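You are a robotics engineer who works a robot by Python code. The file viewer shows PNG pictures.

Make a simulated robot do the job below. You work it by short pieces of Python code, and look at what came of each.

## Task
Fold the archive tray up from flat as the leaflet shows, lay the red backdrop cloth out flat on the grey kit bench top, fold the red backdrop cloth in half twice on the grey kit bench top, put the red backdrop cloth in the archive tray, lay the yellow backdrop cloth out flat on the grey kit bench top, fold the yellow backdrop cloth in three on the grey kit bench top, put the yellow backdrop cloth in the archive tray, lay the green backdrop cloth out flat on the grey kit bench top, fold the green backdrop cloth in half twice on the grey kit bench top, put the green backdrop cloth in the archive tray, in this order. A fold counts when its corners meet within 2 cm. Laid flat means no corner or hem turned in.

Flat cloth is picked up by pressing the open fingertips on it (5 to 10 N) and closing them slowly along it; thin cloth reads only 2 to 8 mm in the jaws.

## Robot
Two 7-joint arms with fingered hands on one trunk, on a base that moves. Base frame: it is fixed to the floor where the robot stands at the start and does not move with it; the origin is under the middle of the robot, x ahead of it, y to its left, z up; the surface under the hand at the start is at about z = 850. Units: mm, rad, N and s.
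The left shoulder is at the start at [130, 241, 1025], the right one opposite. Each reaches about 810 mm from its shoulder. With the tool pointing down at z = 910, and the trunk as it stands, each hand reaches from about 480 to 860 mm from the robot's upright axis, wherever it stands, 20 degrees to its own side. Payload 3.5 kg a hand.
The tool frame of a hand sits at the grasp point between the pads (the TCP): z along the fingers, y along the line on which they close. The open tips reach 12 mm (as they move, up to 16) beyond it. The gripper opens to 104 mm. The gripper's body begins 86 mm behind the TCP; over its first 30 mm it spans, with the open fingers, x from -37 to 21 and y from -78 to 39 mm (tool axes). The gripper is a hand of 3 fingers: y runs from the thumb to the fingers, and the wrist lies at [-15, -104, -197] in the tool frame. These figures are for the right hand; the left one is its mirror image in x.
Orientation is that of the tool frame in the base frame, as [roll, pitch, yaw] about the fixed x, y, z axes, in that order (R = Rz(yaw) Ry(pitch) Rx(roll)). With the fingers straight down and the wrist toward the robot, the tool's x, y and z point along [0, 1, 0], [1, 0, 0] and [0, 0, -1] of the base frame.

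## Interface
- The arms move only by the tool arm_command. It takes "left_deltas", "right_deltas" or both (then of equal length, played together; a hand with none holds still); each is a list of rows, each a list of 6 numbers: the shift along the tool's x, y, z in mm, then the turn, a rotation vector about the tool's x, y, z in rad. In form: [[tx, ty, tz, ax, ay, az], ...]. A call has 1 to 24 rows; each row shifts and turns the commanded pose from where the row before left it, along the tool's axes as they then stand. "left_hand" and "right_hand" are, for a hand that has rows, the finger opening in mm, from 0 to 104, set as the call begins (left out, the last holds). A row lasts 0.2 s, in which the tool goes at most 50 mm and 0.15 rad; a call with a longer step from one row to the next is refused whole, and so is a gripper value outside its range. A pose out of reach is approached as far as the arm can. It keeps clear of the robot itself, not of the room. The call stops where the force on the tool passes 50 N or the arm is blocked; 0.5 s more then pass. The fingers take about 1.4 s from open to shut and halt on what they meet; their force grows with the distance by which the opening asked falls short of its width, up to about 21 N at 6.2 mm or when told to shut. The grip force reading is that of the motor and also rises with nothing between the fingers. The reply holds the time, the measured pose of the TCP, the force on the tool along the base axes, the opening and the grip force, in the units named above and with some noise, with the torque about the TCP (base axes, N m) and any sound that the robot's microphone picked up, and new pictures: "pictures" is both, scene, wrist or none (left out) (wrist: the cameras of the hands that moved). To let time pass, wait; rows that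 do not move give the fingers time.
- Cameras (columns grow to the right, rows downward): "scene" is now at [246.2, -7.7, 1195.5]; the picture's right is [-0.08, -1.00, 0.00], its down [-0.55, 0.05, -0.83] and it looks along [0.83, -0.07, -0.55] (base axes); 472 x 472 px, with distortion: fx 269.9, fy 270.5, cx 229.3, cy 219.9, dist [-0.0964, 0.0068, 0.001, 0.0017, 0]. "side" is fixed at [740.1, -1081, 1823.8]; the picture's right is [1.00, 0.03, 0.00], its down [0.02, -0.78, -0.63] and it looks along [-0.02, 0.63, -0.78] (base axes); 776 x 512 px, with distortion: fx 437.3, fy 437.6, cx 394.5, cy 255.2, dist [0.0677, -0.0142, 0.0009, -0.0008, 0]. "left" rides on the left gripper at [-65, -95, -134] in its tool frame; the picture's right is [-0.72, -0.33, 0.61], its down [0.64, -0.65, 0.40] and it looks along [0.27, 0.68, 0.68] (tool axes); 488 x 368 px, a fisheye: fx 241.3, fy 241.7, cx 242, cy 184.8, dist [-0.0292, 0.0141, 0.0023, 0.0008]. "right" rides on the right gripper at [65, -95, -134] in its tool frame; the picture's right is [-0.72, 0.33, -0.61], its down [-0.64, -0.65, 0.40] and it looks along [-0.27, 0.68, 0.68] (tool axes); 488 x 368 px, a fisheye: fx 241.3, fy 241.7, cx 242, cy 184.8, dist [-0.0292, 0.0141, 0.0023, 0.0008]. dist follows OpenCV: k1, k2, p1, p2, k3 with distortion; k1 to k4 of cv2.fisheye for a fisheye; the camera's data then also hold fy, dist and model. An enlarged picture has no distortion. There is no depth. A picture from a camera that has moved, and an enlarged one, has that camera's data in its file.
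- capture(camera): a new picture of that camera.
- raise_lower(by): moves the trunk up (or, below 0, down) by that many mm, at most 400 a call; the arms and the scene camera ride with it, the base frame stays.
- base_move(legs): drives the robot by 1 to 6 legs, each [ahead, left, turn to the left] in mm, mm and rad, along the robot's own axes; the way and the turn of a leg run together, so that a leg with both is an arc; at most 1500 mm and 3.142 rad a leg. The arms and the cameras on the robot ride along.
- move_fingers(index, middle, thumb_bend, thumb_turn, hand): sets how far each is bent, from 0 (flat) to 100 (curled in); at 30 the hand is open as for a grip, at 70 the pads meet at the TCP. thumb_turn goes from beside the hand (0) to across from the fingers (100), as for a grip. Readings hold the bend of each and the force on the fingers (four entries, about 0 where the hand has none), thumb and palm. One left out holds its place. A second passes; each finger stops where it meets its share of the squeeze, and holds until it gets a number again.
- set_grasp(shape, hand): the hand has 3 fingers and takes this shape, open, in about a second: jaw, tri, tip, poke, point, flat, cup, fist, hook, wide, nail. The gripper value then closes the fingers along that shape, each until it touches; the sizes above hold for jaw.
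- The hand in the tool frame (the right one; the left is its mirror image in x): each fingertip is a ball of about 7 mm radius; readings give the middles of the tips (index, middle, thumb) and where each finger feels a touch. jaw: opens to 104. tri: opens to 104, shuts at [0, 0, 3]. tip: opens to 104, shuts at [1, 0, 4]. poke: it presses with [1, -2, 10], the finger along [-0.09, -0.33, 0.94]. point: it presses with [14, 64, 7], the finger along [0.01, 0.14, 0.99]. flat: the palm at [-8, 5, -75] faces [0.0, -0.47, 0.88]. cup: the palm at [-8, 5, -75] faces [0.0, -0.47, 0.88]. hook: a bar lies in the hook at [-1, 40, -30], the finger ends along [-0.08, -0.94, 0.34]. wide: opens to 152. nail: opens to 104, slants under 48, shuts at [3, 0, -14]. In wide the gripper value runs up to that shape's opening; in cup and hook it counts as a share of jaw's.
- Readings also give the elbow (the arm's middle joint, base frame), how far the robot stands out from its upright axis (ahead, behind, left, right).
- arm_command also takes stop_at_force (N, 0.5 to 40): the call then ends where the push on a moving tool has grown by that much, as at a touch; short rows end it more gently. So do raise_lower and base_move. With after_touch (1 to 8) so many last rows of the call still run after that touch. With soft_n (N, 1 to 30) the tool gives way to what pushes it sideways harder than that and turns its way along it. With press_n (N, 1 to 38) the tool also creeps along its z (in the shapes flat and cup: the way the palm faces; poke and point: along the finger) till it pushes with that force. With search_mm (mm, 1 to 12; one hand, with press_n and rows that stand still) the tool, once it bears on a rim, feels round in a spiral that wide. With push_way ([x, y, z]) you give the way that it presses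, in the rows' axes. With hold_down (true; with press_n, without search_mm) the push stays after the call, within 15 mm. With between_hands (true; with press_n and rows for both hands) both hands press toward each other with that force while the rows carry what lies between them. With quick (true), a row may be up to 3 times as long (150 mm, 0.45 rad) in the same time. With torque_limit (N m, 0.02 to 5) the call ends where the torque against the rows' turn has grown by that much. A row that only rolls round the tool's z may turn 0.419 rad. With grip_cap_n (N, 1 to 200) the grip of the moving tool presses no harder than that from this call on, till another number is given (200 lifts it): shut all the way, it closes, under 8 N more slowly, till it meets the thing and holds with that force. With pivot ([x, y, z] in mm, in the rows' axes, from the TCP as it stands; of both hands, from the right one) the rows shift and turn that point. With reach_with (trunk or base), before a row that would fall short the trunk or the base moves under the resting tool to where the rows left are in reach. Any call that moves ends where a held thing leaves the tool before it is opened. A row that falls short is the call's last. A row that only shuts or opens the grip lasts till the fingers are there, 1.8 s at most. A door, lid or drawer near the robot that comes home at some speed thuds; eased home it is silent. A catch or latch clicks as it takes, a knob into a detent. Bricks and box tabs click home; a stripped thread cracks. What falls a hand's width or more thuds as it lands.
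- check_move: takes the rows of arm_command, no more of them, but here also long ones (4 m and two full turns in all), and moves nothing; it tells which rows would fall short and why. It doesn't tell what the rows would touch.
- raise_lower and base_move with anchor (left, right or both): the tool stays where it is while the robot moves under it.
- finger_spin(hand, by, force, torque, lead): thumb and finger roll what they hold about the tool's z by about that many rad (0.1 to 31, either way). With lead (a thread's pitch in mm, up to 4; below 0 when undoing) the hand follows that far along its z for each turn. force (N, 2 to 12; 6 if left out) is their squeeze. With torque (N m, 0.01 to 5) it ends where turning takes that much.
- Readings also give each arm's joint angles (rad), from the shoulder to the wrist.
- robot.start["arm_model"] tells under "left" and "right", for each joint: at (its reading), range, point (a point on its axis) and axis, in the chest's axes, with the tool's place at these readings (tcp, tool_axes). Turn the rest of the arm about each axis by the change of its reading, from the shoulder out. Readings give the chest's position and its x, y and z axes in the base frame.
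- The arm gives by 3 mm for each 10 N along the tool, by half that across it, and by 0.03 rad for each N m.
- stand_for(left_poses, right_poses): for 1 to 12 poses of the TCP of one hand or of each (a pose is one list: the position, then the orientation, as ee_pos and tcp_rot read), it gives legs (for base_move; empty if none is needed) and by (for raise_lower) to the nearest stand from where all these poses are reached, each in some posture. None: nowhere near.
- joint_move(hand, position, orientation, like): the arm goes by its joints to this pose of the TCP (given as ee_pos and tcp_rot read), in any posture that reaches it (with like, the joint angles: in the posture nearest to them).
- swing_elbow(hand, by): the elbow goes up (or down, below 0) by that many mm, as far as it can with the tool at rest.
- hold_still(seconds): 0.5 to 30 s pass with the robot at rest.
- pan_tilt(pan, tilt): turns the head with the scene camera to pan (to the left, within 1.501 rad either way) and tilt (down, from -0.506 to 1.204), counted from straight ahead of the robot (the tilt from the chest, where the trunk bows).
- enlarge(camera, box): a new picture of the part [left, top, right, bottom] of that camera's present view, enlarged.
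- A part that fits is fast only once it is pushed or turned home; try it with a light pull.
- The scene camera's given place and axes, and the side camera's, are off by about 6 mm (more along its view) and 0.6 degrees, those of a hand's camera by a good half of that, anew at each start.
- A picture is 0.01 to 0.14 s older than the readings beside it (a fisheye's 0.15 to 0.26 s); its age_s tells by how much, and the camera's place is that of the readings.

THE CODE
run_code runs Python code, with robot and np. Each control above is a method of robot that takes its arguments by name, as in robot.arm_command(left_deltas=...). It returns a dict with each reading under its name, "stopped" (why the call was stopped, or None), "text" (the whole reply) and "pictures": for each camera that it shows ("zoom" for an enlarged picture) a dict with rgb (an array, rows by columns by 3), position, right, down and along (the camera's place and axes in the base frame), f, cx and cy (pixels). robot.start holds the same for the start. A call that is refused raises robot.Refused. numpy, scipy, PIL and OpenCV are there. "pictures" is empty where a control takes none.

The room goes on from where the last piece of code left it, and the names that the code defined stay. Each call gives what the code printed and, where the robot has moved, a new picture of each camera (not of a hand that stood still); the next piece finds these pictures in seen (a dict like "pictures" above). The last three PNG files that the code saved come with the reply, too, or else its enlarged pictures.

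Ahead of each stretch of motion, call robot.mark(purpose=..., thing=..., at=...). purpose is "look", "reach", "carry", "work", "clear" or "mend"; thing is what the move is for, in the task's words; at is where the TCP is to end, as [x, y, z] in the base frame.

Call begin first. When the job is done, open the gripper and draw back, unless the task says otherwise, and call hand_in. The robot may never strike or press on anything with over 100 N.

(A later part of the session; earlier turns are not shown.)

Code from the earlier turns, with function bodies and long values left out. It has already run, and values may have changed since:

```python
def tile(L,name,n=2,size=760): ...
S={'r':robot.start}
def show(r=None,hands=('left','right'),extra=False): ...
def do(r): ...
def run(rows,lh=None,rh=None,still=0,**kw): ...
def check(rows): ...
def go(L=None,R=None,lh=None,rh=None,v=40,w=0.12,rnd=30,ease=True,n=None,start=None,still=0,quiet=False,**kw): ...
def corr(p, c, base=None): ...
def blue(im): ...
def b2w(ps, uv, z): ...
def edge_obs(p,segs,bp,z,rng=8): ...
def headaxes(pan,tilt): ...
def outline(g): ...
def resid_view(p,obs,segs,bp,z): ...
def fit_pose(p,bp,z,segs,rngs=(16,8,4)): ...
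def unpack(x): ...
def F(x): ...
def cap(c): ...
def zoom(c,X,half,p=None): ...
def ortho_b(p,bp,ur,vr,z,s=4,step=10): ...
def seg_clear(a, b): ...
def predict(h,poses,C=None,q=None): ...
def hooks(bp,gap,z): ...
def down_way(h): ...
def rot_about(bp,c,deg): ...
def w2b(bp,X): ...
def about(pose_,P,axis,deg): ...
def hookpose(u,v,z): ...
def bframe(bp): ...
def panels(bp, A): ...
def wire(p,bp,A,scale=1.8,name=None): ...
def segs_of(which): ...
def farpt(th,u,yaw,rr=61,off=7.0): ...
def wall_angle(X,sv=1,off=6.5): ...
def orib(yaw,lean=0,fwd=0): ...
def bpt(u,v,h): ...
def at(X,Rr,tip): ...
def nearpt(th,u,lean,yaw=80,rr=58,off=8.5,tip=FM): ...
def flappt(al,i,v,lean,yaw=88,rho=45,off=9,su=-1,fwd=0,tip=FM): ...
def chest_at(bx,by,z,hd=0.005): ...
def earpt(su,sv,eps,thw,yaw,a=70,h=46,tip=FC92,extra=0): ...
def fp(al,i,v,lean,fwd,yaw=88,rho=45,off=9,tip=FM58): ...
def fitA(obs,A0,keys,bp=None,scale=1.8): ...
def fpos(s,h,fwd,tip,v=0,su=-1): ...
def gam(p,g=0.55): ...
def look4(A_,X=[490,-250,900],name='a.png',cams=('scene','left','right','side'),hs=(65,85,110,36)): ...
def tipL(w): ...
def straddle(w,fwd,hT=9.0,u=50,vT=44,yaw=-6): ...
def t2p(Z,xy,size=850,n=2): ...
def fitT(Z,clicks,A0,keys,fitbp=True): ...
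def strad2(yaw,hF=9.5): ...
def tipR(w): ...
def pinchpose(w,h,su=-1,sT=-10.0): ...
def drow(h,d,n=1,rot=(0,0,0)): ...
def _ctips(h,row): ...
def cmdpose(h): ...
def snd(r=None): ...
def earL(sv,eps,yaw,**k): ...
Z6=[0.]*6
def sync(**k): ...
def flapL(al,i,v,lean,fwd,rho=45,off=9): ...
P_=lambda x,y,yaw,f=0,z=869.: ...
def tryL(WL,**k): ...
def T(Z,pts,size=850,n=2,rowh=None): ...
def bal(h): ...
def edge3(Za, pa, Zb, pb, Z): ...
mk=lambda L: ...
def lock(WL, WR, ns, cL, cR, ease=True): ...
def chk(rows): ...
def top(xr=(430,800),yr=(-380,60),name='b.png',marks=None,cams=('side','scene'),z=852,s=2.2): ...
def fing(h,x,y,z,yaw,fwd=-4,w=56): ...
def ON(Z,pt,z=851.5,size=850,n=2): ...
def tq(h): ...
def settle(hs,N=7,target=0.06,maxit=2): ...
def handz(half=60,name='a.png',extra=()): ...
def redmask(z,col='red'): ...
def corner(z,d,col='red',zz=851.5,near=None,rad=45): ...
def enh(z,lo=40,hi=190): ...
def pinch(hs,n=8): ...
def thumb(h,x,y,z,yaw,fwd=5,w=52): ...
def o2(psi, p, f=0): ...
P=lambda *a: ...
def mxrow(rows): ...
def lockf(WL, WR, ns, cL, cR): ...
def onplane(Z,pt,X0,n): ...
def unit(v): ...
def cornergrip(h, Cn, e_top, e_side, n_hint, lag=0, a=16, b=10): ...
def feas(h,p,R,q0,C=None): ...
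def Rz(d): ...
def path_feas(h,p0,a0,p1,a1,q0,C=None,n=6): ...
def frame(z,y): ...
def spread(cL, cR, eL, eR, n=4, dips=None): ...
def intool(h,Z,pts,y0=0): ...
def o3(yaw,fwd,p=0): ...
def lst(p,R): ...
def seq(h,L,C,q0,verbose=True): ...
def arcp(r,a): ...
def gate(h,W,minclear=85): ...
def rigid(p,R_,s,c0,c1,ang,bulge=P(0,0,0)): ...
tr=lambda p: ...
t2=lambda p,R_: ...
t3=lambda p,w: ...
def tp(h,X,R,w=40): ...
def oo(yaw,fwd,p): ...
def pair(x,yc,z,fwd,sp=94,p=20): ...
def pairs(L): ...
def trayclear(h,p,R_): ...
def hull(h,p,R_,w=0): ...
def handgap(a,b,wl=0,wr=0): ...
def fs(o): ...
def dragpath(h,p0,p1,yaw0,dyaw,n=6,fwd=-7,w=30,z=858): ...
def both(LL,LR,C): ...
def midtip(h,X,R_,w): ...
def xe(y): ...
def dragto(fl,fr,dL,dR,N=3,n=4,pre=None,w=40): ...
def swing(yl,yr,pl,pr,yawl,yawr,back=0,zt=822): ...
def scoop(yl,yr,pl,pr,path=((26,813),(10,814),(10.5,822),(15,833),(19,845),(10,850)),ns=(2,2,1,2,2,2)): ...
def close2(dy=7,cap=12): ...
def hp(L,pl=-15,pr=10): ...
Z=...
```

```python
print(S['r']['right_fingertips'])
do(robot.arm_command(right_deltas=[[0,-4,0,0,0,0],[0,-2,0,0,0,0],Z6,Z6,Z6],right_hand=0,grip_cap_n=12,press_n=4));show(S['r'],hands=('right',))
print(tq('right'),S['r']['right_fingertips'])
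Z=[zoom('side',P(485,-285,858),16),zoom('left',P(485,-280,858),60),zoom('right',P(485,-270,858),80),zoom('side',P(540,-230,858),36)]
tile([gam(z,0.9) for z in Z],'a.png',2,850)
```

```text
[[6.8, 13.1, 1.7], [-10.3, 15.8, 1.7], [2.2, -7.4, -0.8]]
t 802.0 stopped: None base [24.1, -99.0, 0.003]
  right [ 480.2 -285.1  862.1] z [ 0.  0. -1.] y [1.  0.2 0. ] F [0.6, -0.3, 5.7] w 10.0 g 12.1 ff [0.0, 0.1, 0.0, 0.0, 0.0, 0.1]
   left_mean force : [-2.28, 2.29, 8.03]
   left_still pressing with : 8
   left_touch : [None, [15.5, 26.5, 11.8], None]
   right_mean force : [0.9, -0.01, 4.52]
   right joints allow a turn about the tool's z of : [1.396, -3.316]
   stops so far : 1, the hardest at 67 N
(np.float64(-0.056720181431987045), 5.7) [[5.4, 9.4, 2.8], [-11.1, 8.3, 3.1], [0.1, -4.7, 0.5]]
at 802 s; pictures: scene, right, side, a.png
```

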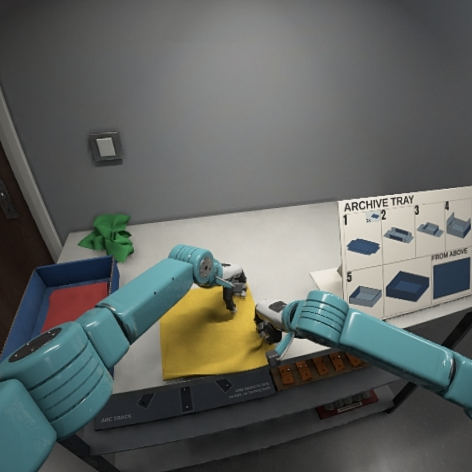

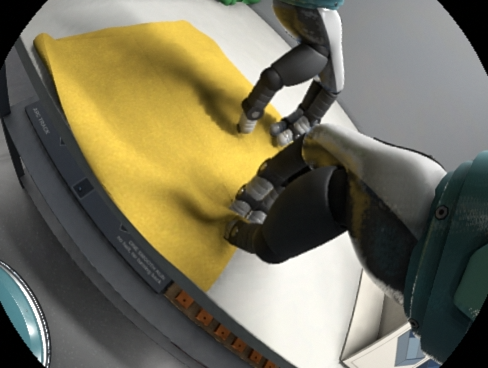

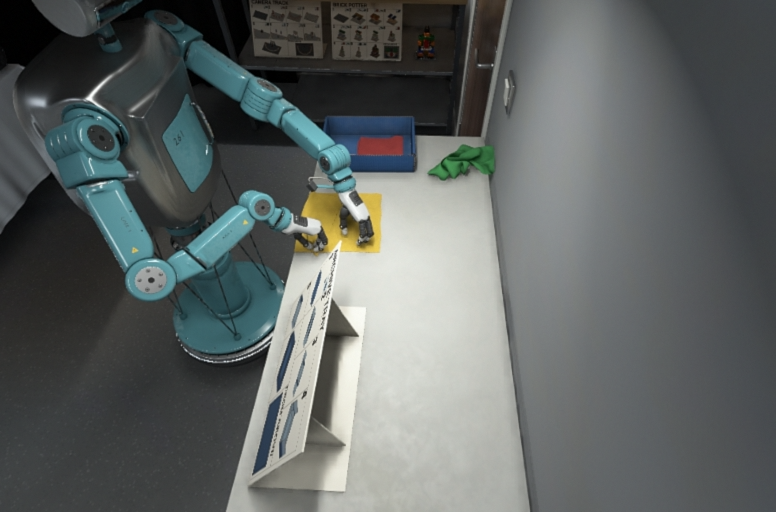

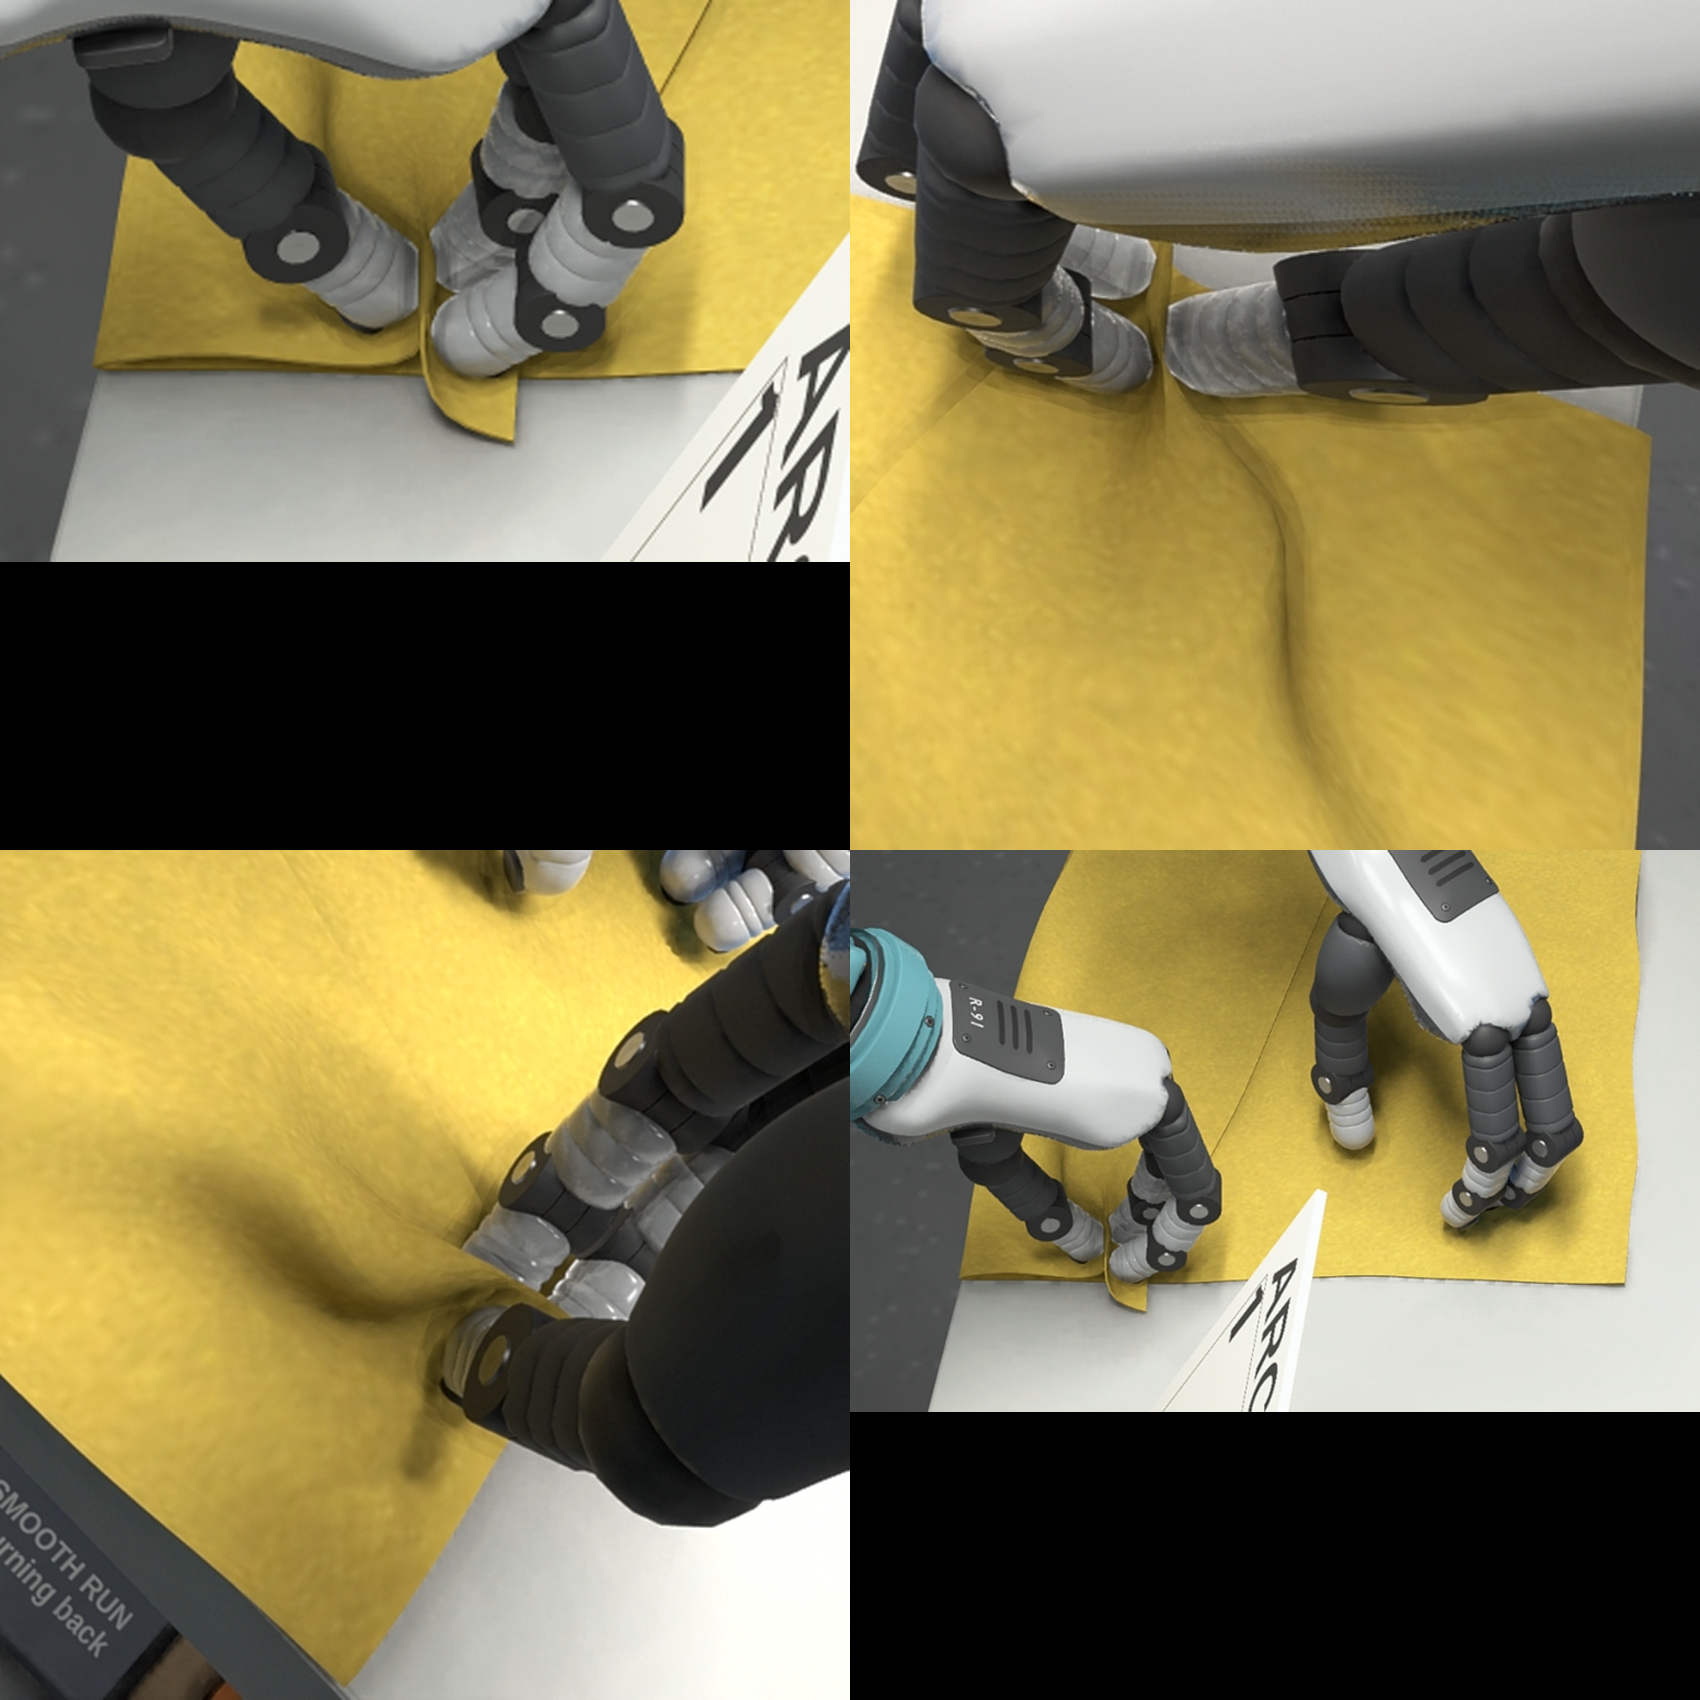

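```python
cR=cmdpose('right');print(cR[0])
WR=[(P(482,-285,872),cR[1]),(P(495,-285,882),o3(7,6,0)),(P(508,-285,882),o3(4,8,0))]
fl=cmdpose('left');print([handgap(fl,b,40,0) for b in WR])
rows=lock(None,WR,[2,3,3],None,cR)
if chk(rows) and gate('right',WR) and min(handgap(fl,b,40,0)[0] for b in WR)>15:
    run(rows);show(S['r'])
    Z=[zoom('side',P(485,-285,860),18),zoom('left',P(485,-270,858),80),zoom('right',P(485,-200,858),130),zoom('side',P(530,-172,858),46)]
    tile([gam(z,0.9) for z in Z],'a.png',2,850)
    ZZ=top((390,700),(-340,-20),s=2.6)
```

```text
[ 480.1 -284.3  858.8]
[(52.4, 4, 9), (50.9, 5, 9), (48.0, 5, 9)]
8 rows [(np.float64(7.5), np.float64(0.056))] every row is in reach
right fingertips at the last pose, as now bent (base frame): [[517.0, -279.0, 881.0], [518.0, -296.0, 881.0], [503.0, -285.0, 881.0]]
right [(0.0, 0.0, 0.46, 4.0, 184.0), (0.0, 0.0, 0.43, 4.0, 185.0), (0.0, 0.0, 0.46, 4.0, 185.0)]
t 804.8 stopped: None base [24.1, -99.0, 0.003]
  left [ 591.3 -247.8  865.4] z [-0.2 -0.2 -1. ] y [ 0.8 -0.6 -0.1] F [-2.2, 2.3, 7.0] w 39.8 g 0.0 ff [0.1, 7.4, 0.1, 0.0, 0.1, 0.1]
  right [ 507.2 -284.8  882.9] z [ 0.1  0.  -1. ] y [1.  0.1 0.1] F [-1.0, -0.6, 0.6] w 7.9 g 12.3 ff [0.1, 0.0, 0.0, 0.0, 0.1, 0.0]
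   left_still pressing with : 8
   left_touch : [None, [15.8, 26.6, 11.8], None]
   right joints allow a turn about the tool's z of : [1.222, -3.665]
   stops so far : 1, the hardest at 67 N
at 805 s; pictures: scene, right, side, a.png, b.png
```

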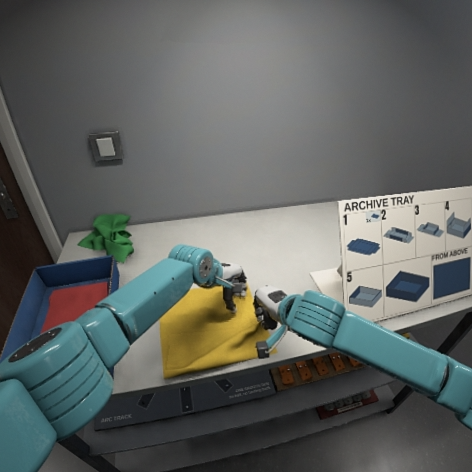

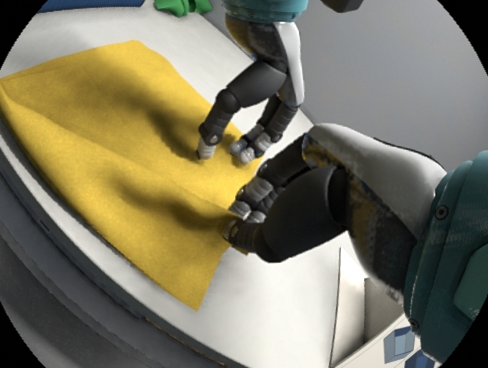

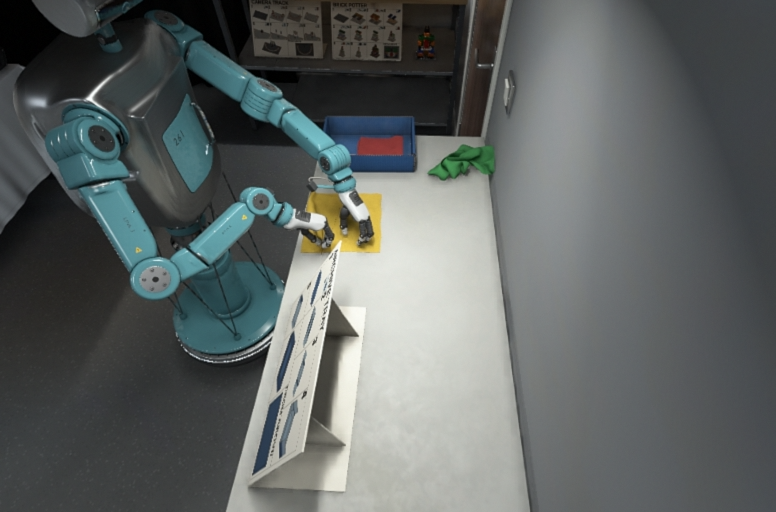

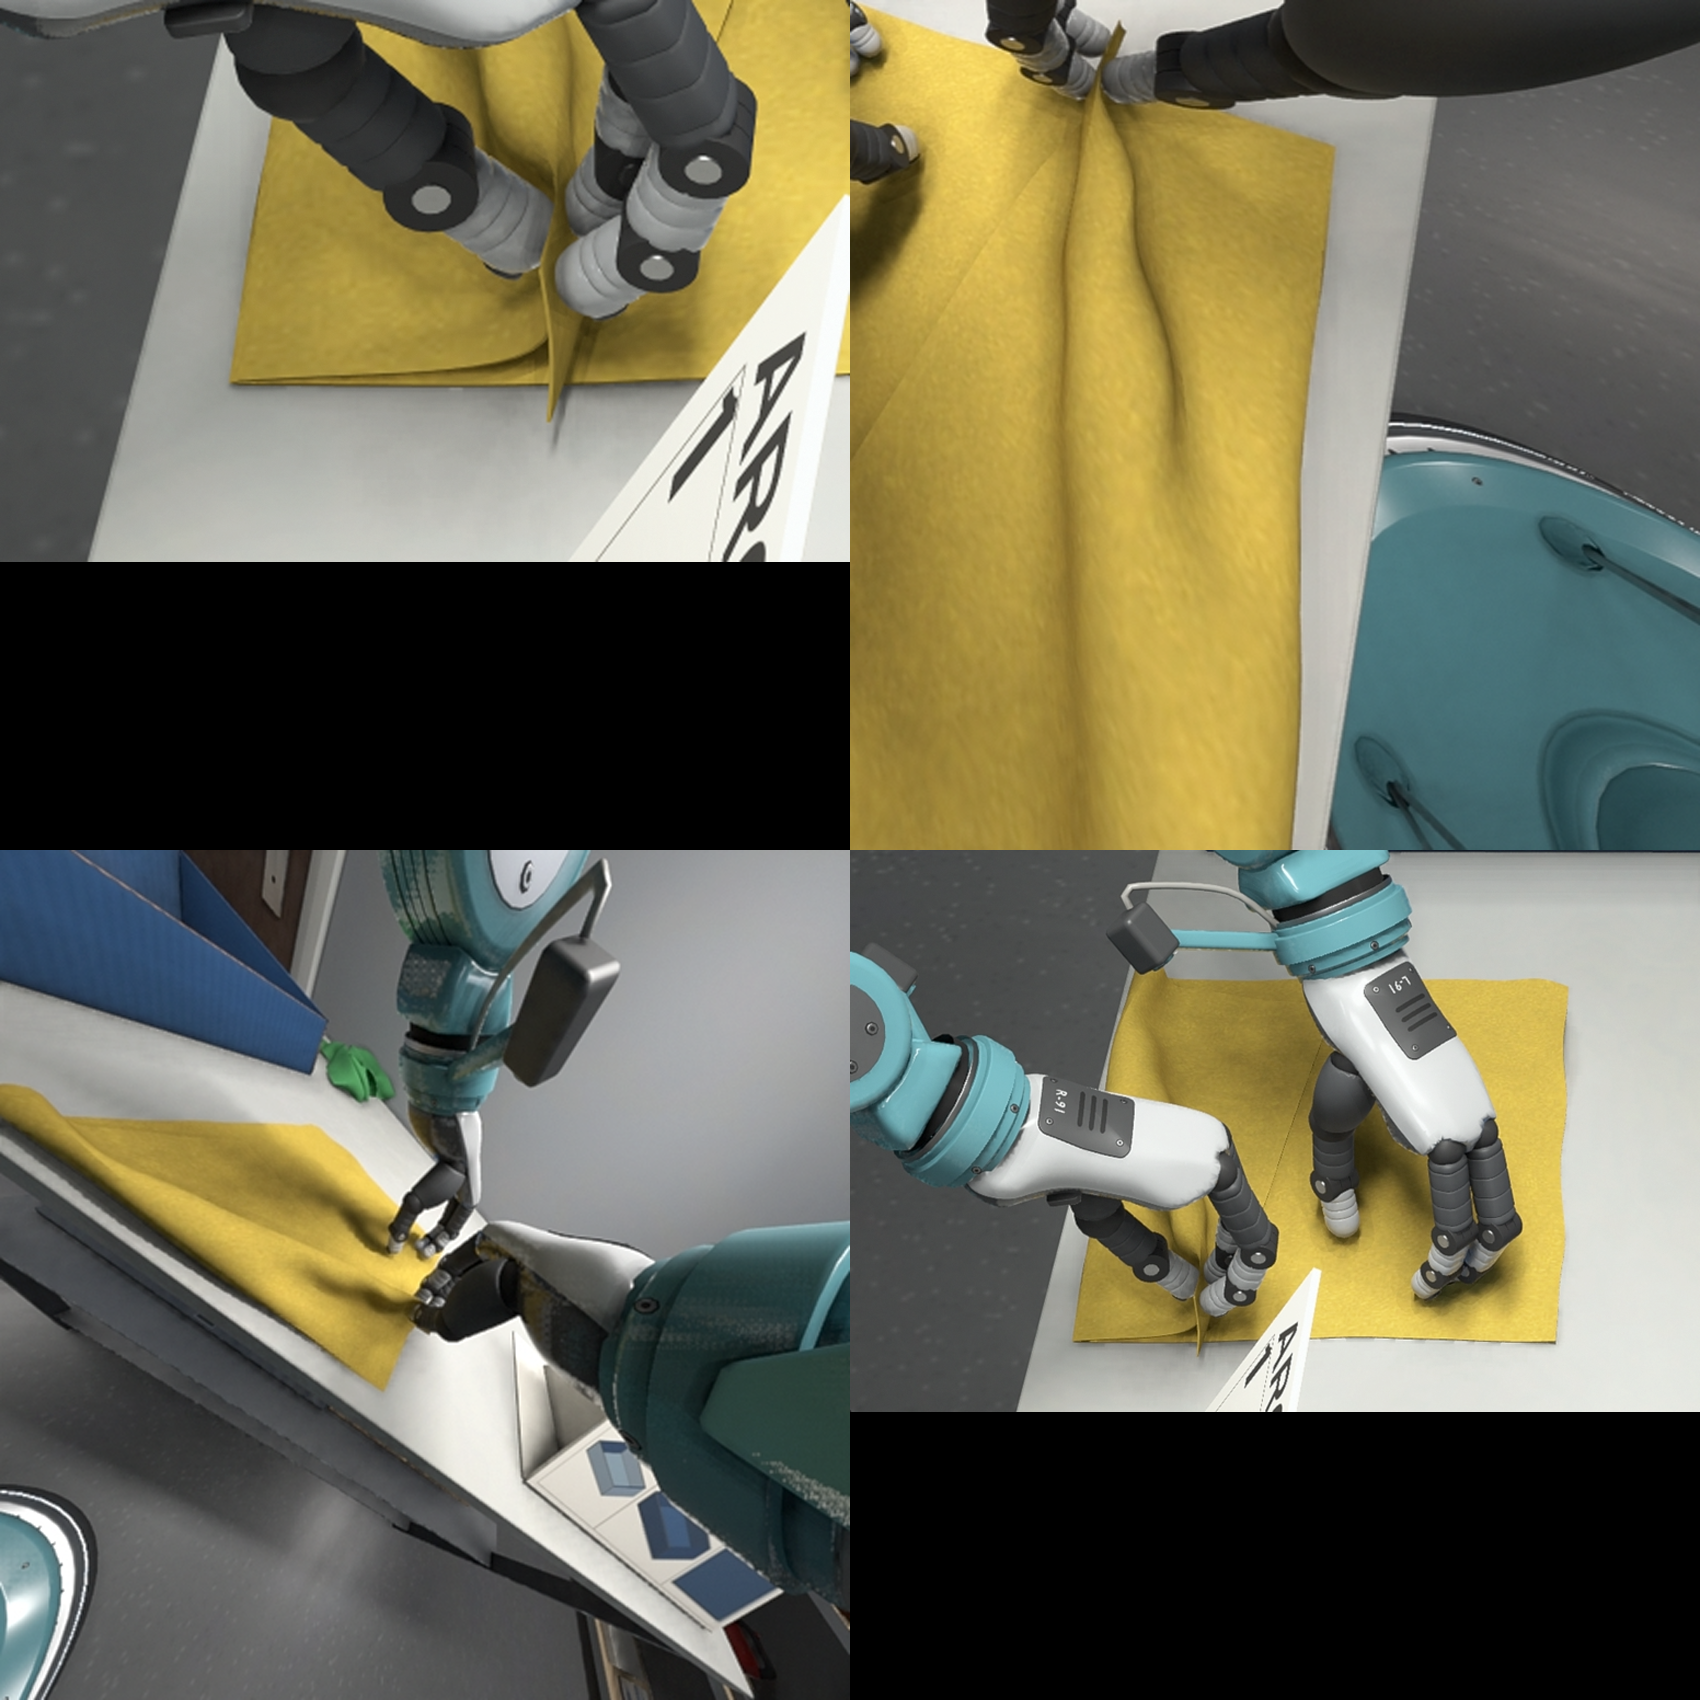

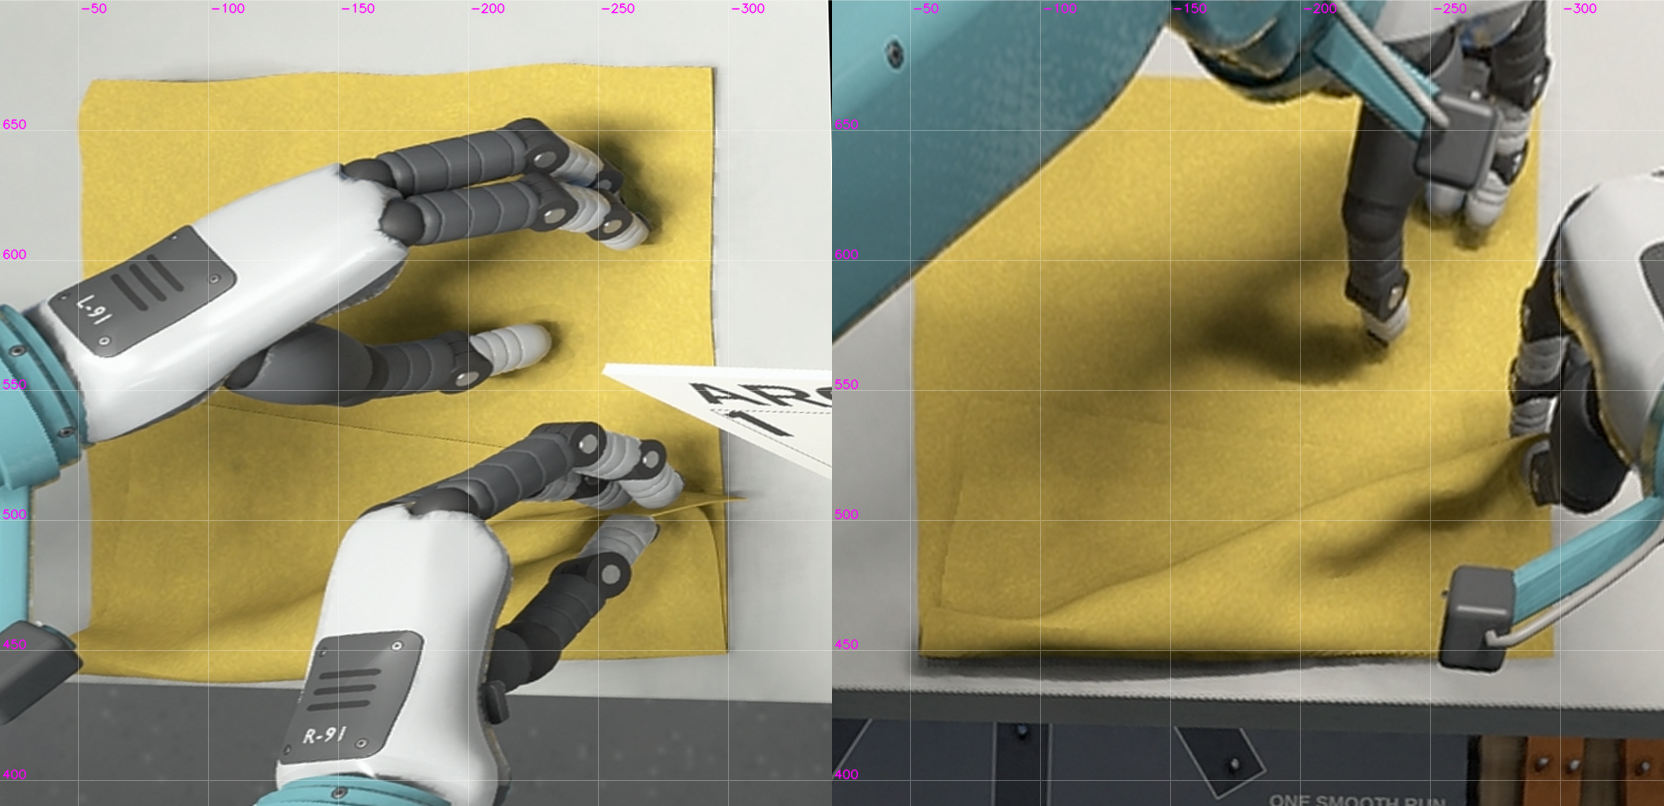

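```python
cR=cmdpose('right')
WR=[(P(518,-284,886),o3(3,38,0)),(P(521,-283,871),o3(2,33,0))]
print([handgap(fl,b,40,0) for b in WR],[min(round(float(x[2]-r_),1) for x,r_ in hull('right',*b,0)) for b in WR])
rows=lockf(None,WR,[5,3],None,cR)
if chk(rows) and gate('right',WR) and min(handgap(fl,b,40,0)[0] for b in WR)>15:
    run(rows);show(S['r'])
    Z=[zoom('side',P(505,-285,860),18),zoom('left',P(515,-270,858),80),zoom('right',P(500,-200,858),130),zoom('side',P(530,-172,858),46)]
    tile([gam(z,0.9) for z in Z],'a.png',2,850)
    ZZ=top((390,700),(-340,-20),s=2.6)
```

```text
[(49.0, 3, 1), (44.8, 0, 1)] [870.7, 856.1]
10 rows [(np.float64(5.7), np.float64(0.142))] every row is in reach
right fingertips at the last pose, as now bent (base frame): [[530.0, -277.0, 873.0], [531.0, -294.0, 873.0], [516.0, -282.0, 867.0]]
right [(0.0, 0.0, 0.48, 4.0, 185.0), (0.0, 0.0, 0.51, 4.0, 186.0)]
t 807.4 stopped: None base [24.1, -99.0, 0.003]
  left [ 591.2 -247.8  865.3] z [-0.2 -0.2 -1. ] y [ 0.8 -0.6 -0.1] F [-1.1, 1.3, 7.5] w 39.7 g 0.0 ff [0.1, 7.8, 0.0, 0.1, 0.0, 0.1]
  right [ 521.1 -283.5  871.8] z [ 0.5  0.  -0.8] y [0.8 0.  0.6] F [0.2, 0.4, 0.8] w 8.0 g 11.9 ff [0.1, 0.1, 0.1, 0.0, 0.0, 0.1]
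   left_still pressing with : 8
   left_touch : [None, [14.8, 26.2, 11.4], None]
   right joints allow a turn about the tool's z of : [1.222, -1.745]
   stops so far : 1, the hardest at 67 N
at 807 s; pictures: scene, right, side, a.png, b.png
```

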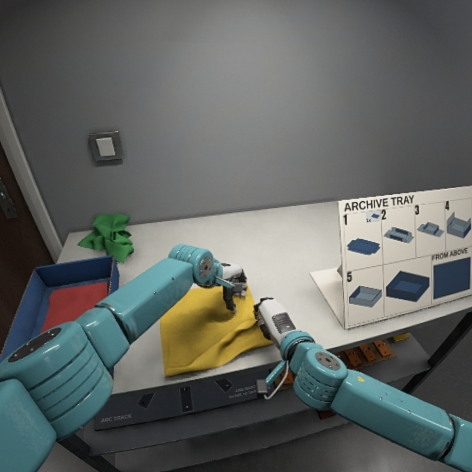

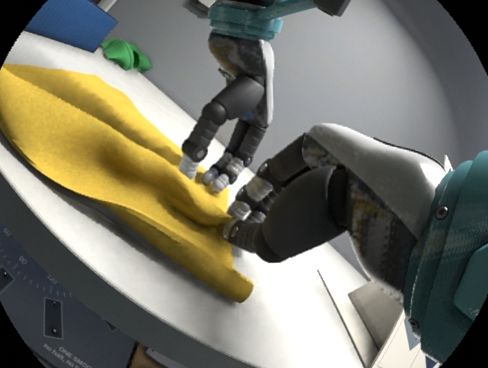

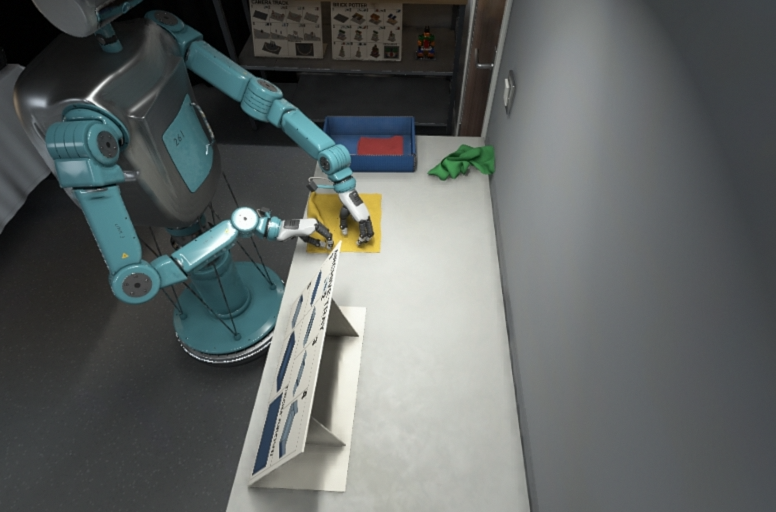

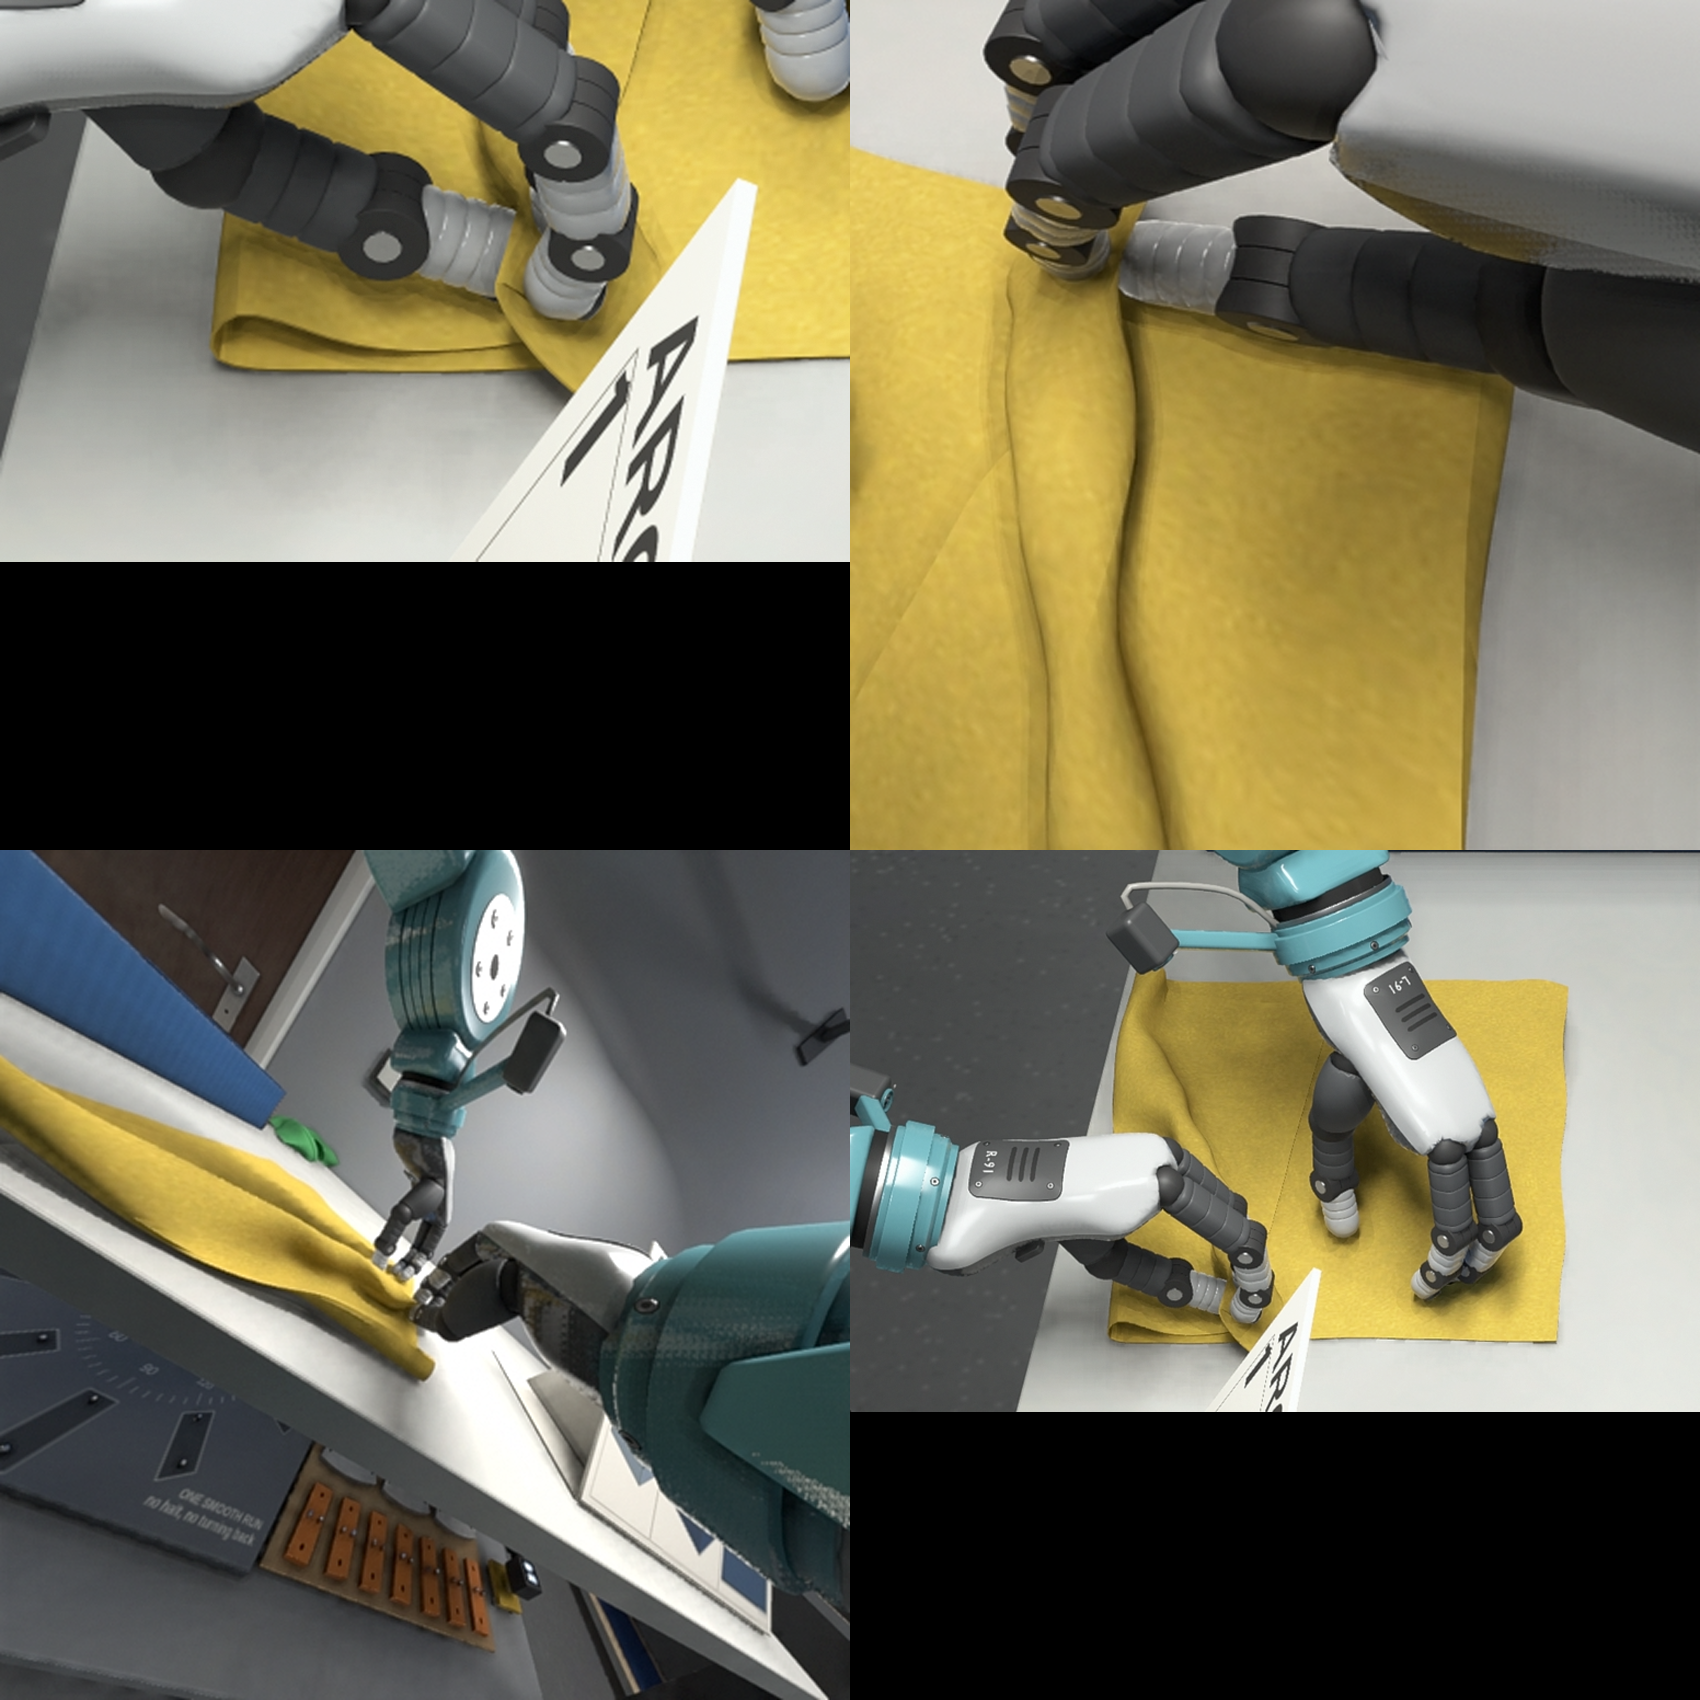

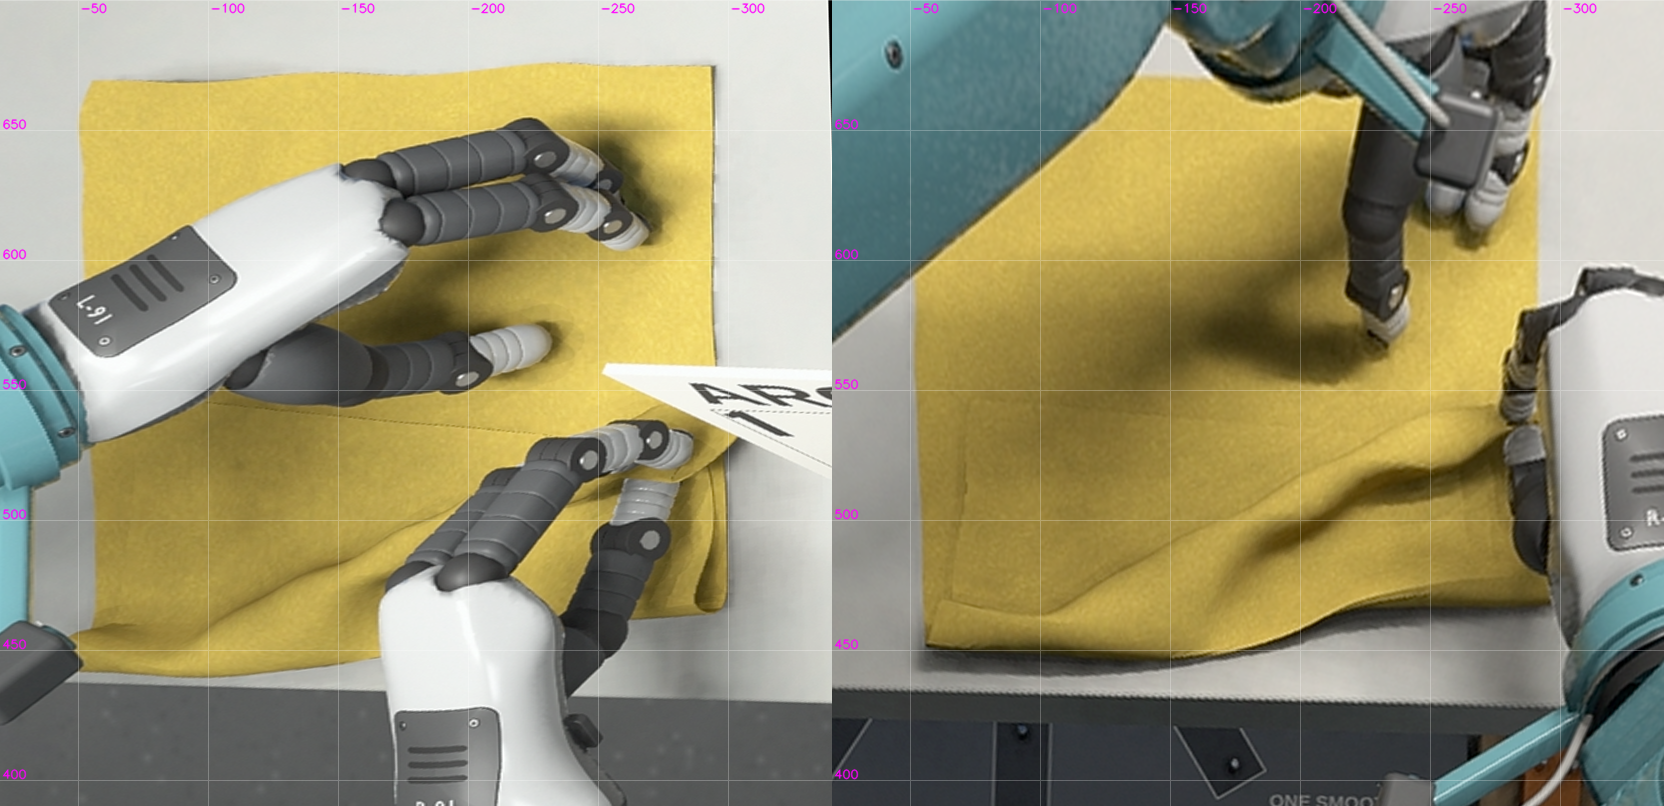

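```python
cR=cmdpose('right')
WR=[(P(510,-284,867),o3(2,14,0)),(P(505,-284,863.5),o3(2,2,0))]
rows=lockf(None,WR,[3,3],None,cR)
if chk(rows) and gate('right',WR):
    run(rows)
    do(robot.arm_command(right_deltas=[Z6]*3,press_n=5));show(S['r']);print(tq('right'))
    Z=[zoom('side',P(495,-285,860),18),zoom('left',P(505,-270,858),80),zoom('right',P(500,-230,858),100),zoom('side',P(530,-172,858),46)]
    tile([gam(z,0.9) for z in Z],'a.png',2,850)
    ZZ=top((390,700),(-340,-20),s=2.6)
```

```text
6 rows [(np.float64(4.8), np.float64(0.125))] every row is in reach
right fingertips at the last pose, as now bent (base frame): [[514.0, -278.0, 861.0], [514.0, -295.0, 861.0], [499.0, -284.0, 862.0]]
right [(0.0, 0.0, 0.47, 4.0, 186.0), (0.0, 0.0, 0.53, 4.0, 186.0)]
t 809.7 stopped: None base [24.1, -99.0, 0.003]
  left [ 591.1 -247.8  865.6] z [-0.2 -0.2 -1. ] y [ 0.8 -0.6 -0. ] F [-1.3, 0.8, 7.1] w 39.4 g 0.1 ff [0.0, 7.5, 0.0, 0.0, 0.1, 0.0]
  right [ 506.9 -285.3  861.8] z [ 0.  0. -1.] y [1. 0. 0.] F [-0.6, -1.2, 6.6] w 8.3 g 11.9 ff [0.0, 0.1, 0.1, 0.0, 0.0, 0.0]
   left_mean force : [-1.04, 0.88, 7.57]
   left_still pressing with : 8
   left_touch : [None, [14.3, 26.0, 12.5], None]
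   right_mean force : [-0.19, -0.24, 2.88]
   right joints allow a turn about the tool's z of : [1.047, -3.491]
   stops so far : 1, the hardest at 67 N
(np.float64(-0.029277469754996482), 6.6)
at 810 s; pictures: scene, right, side, a.png, b.png
```

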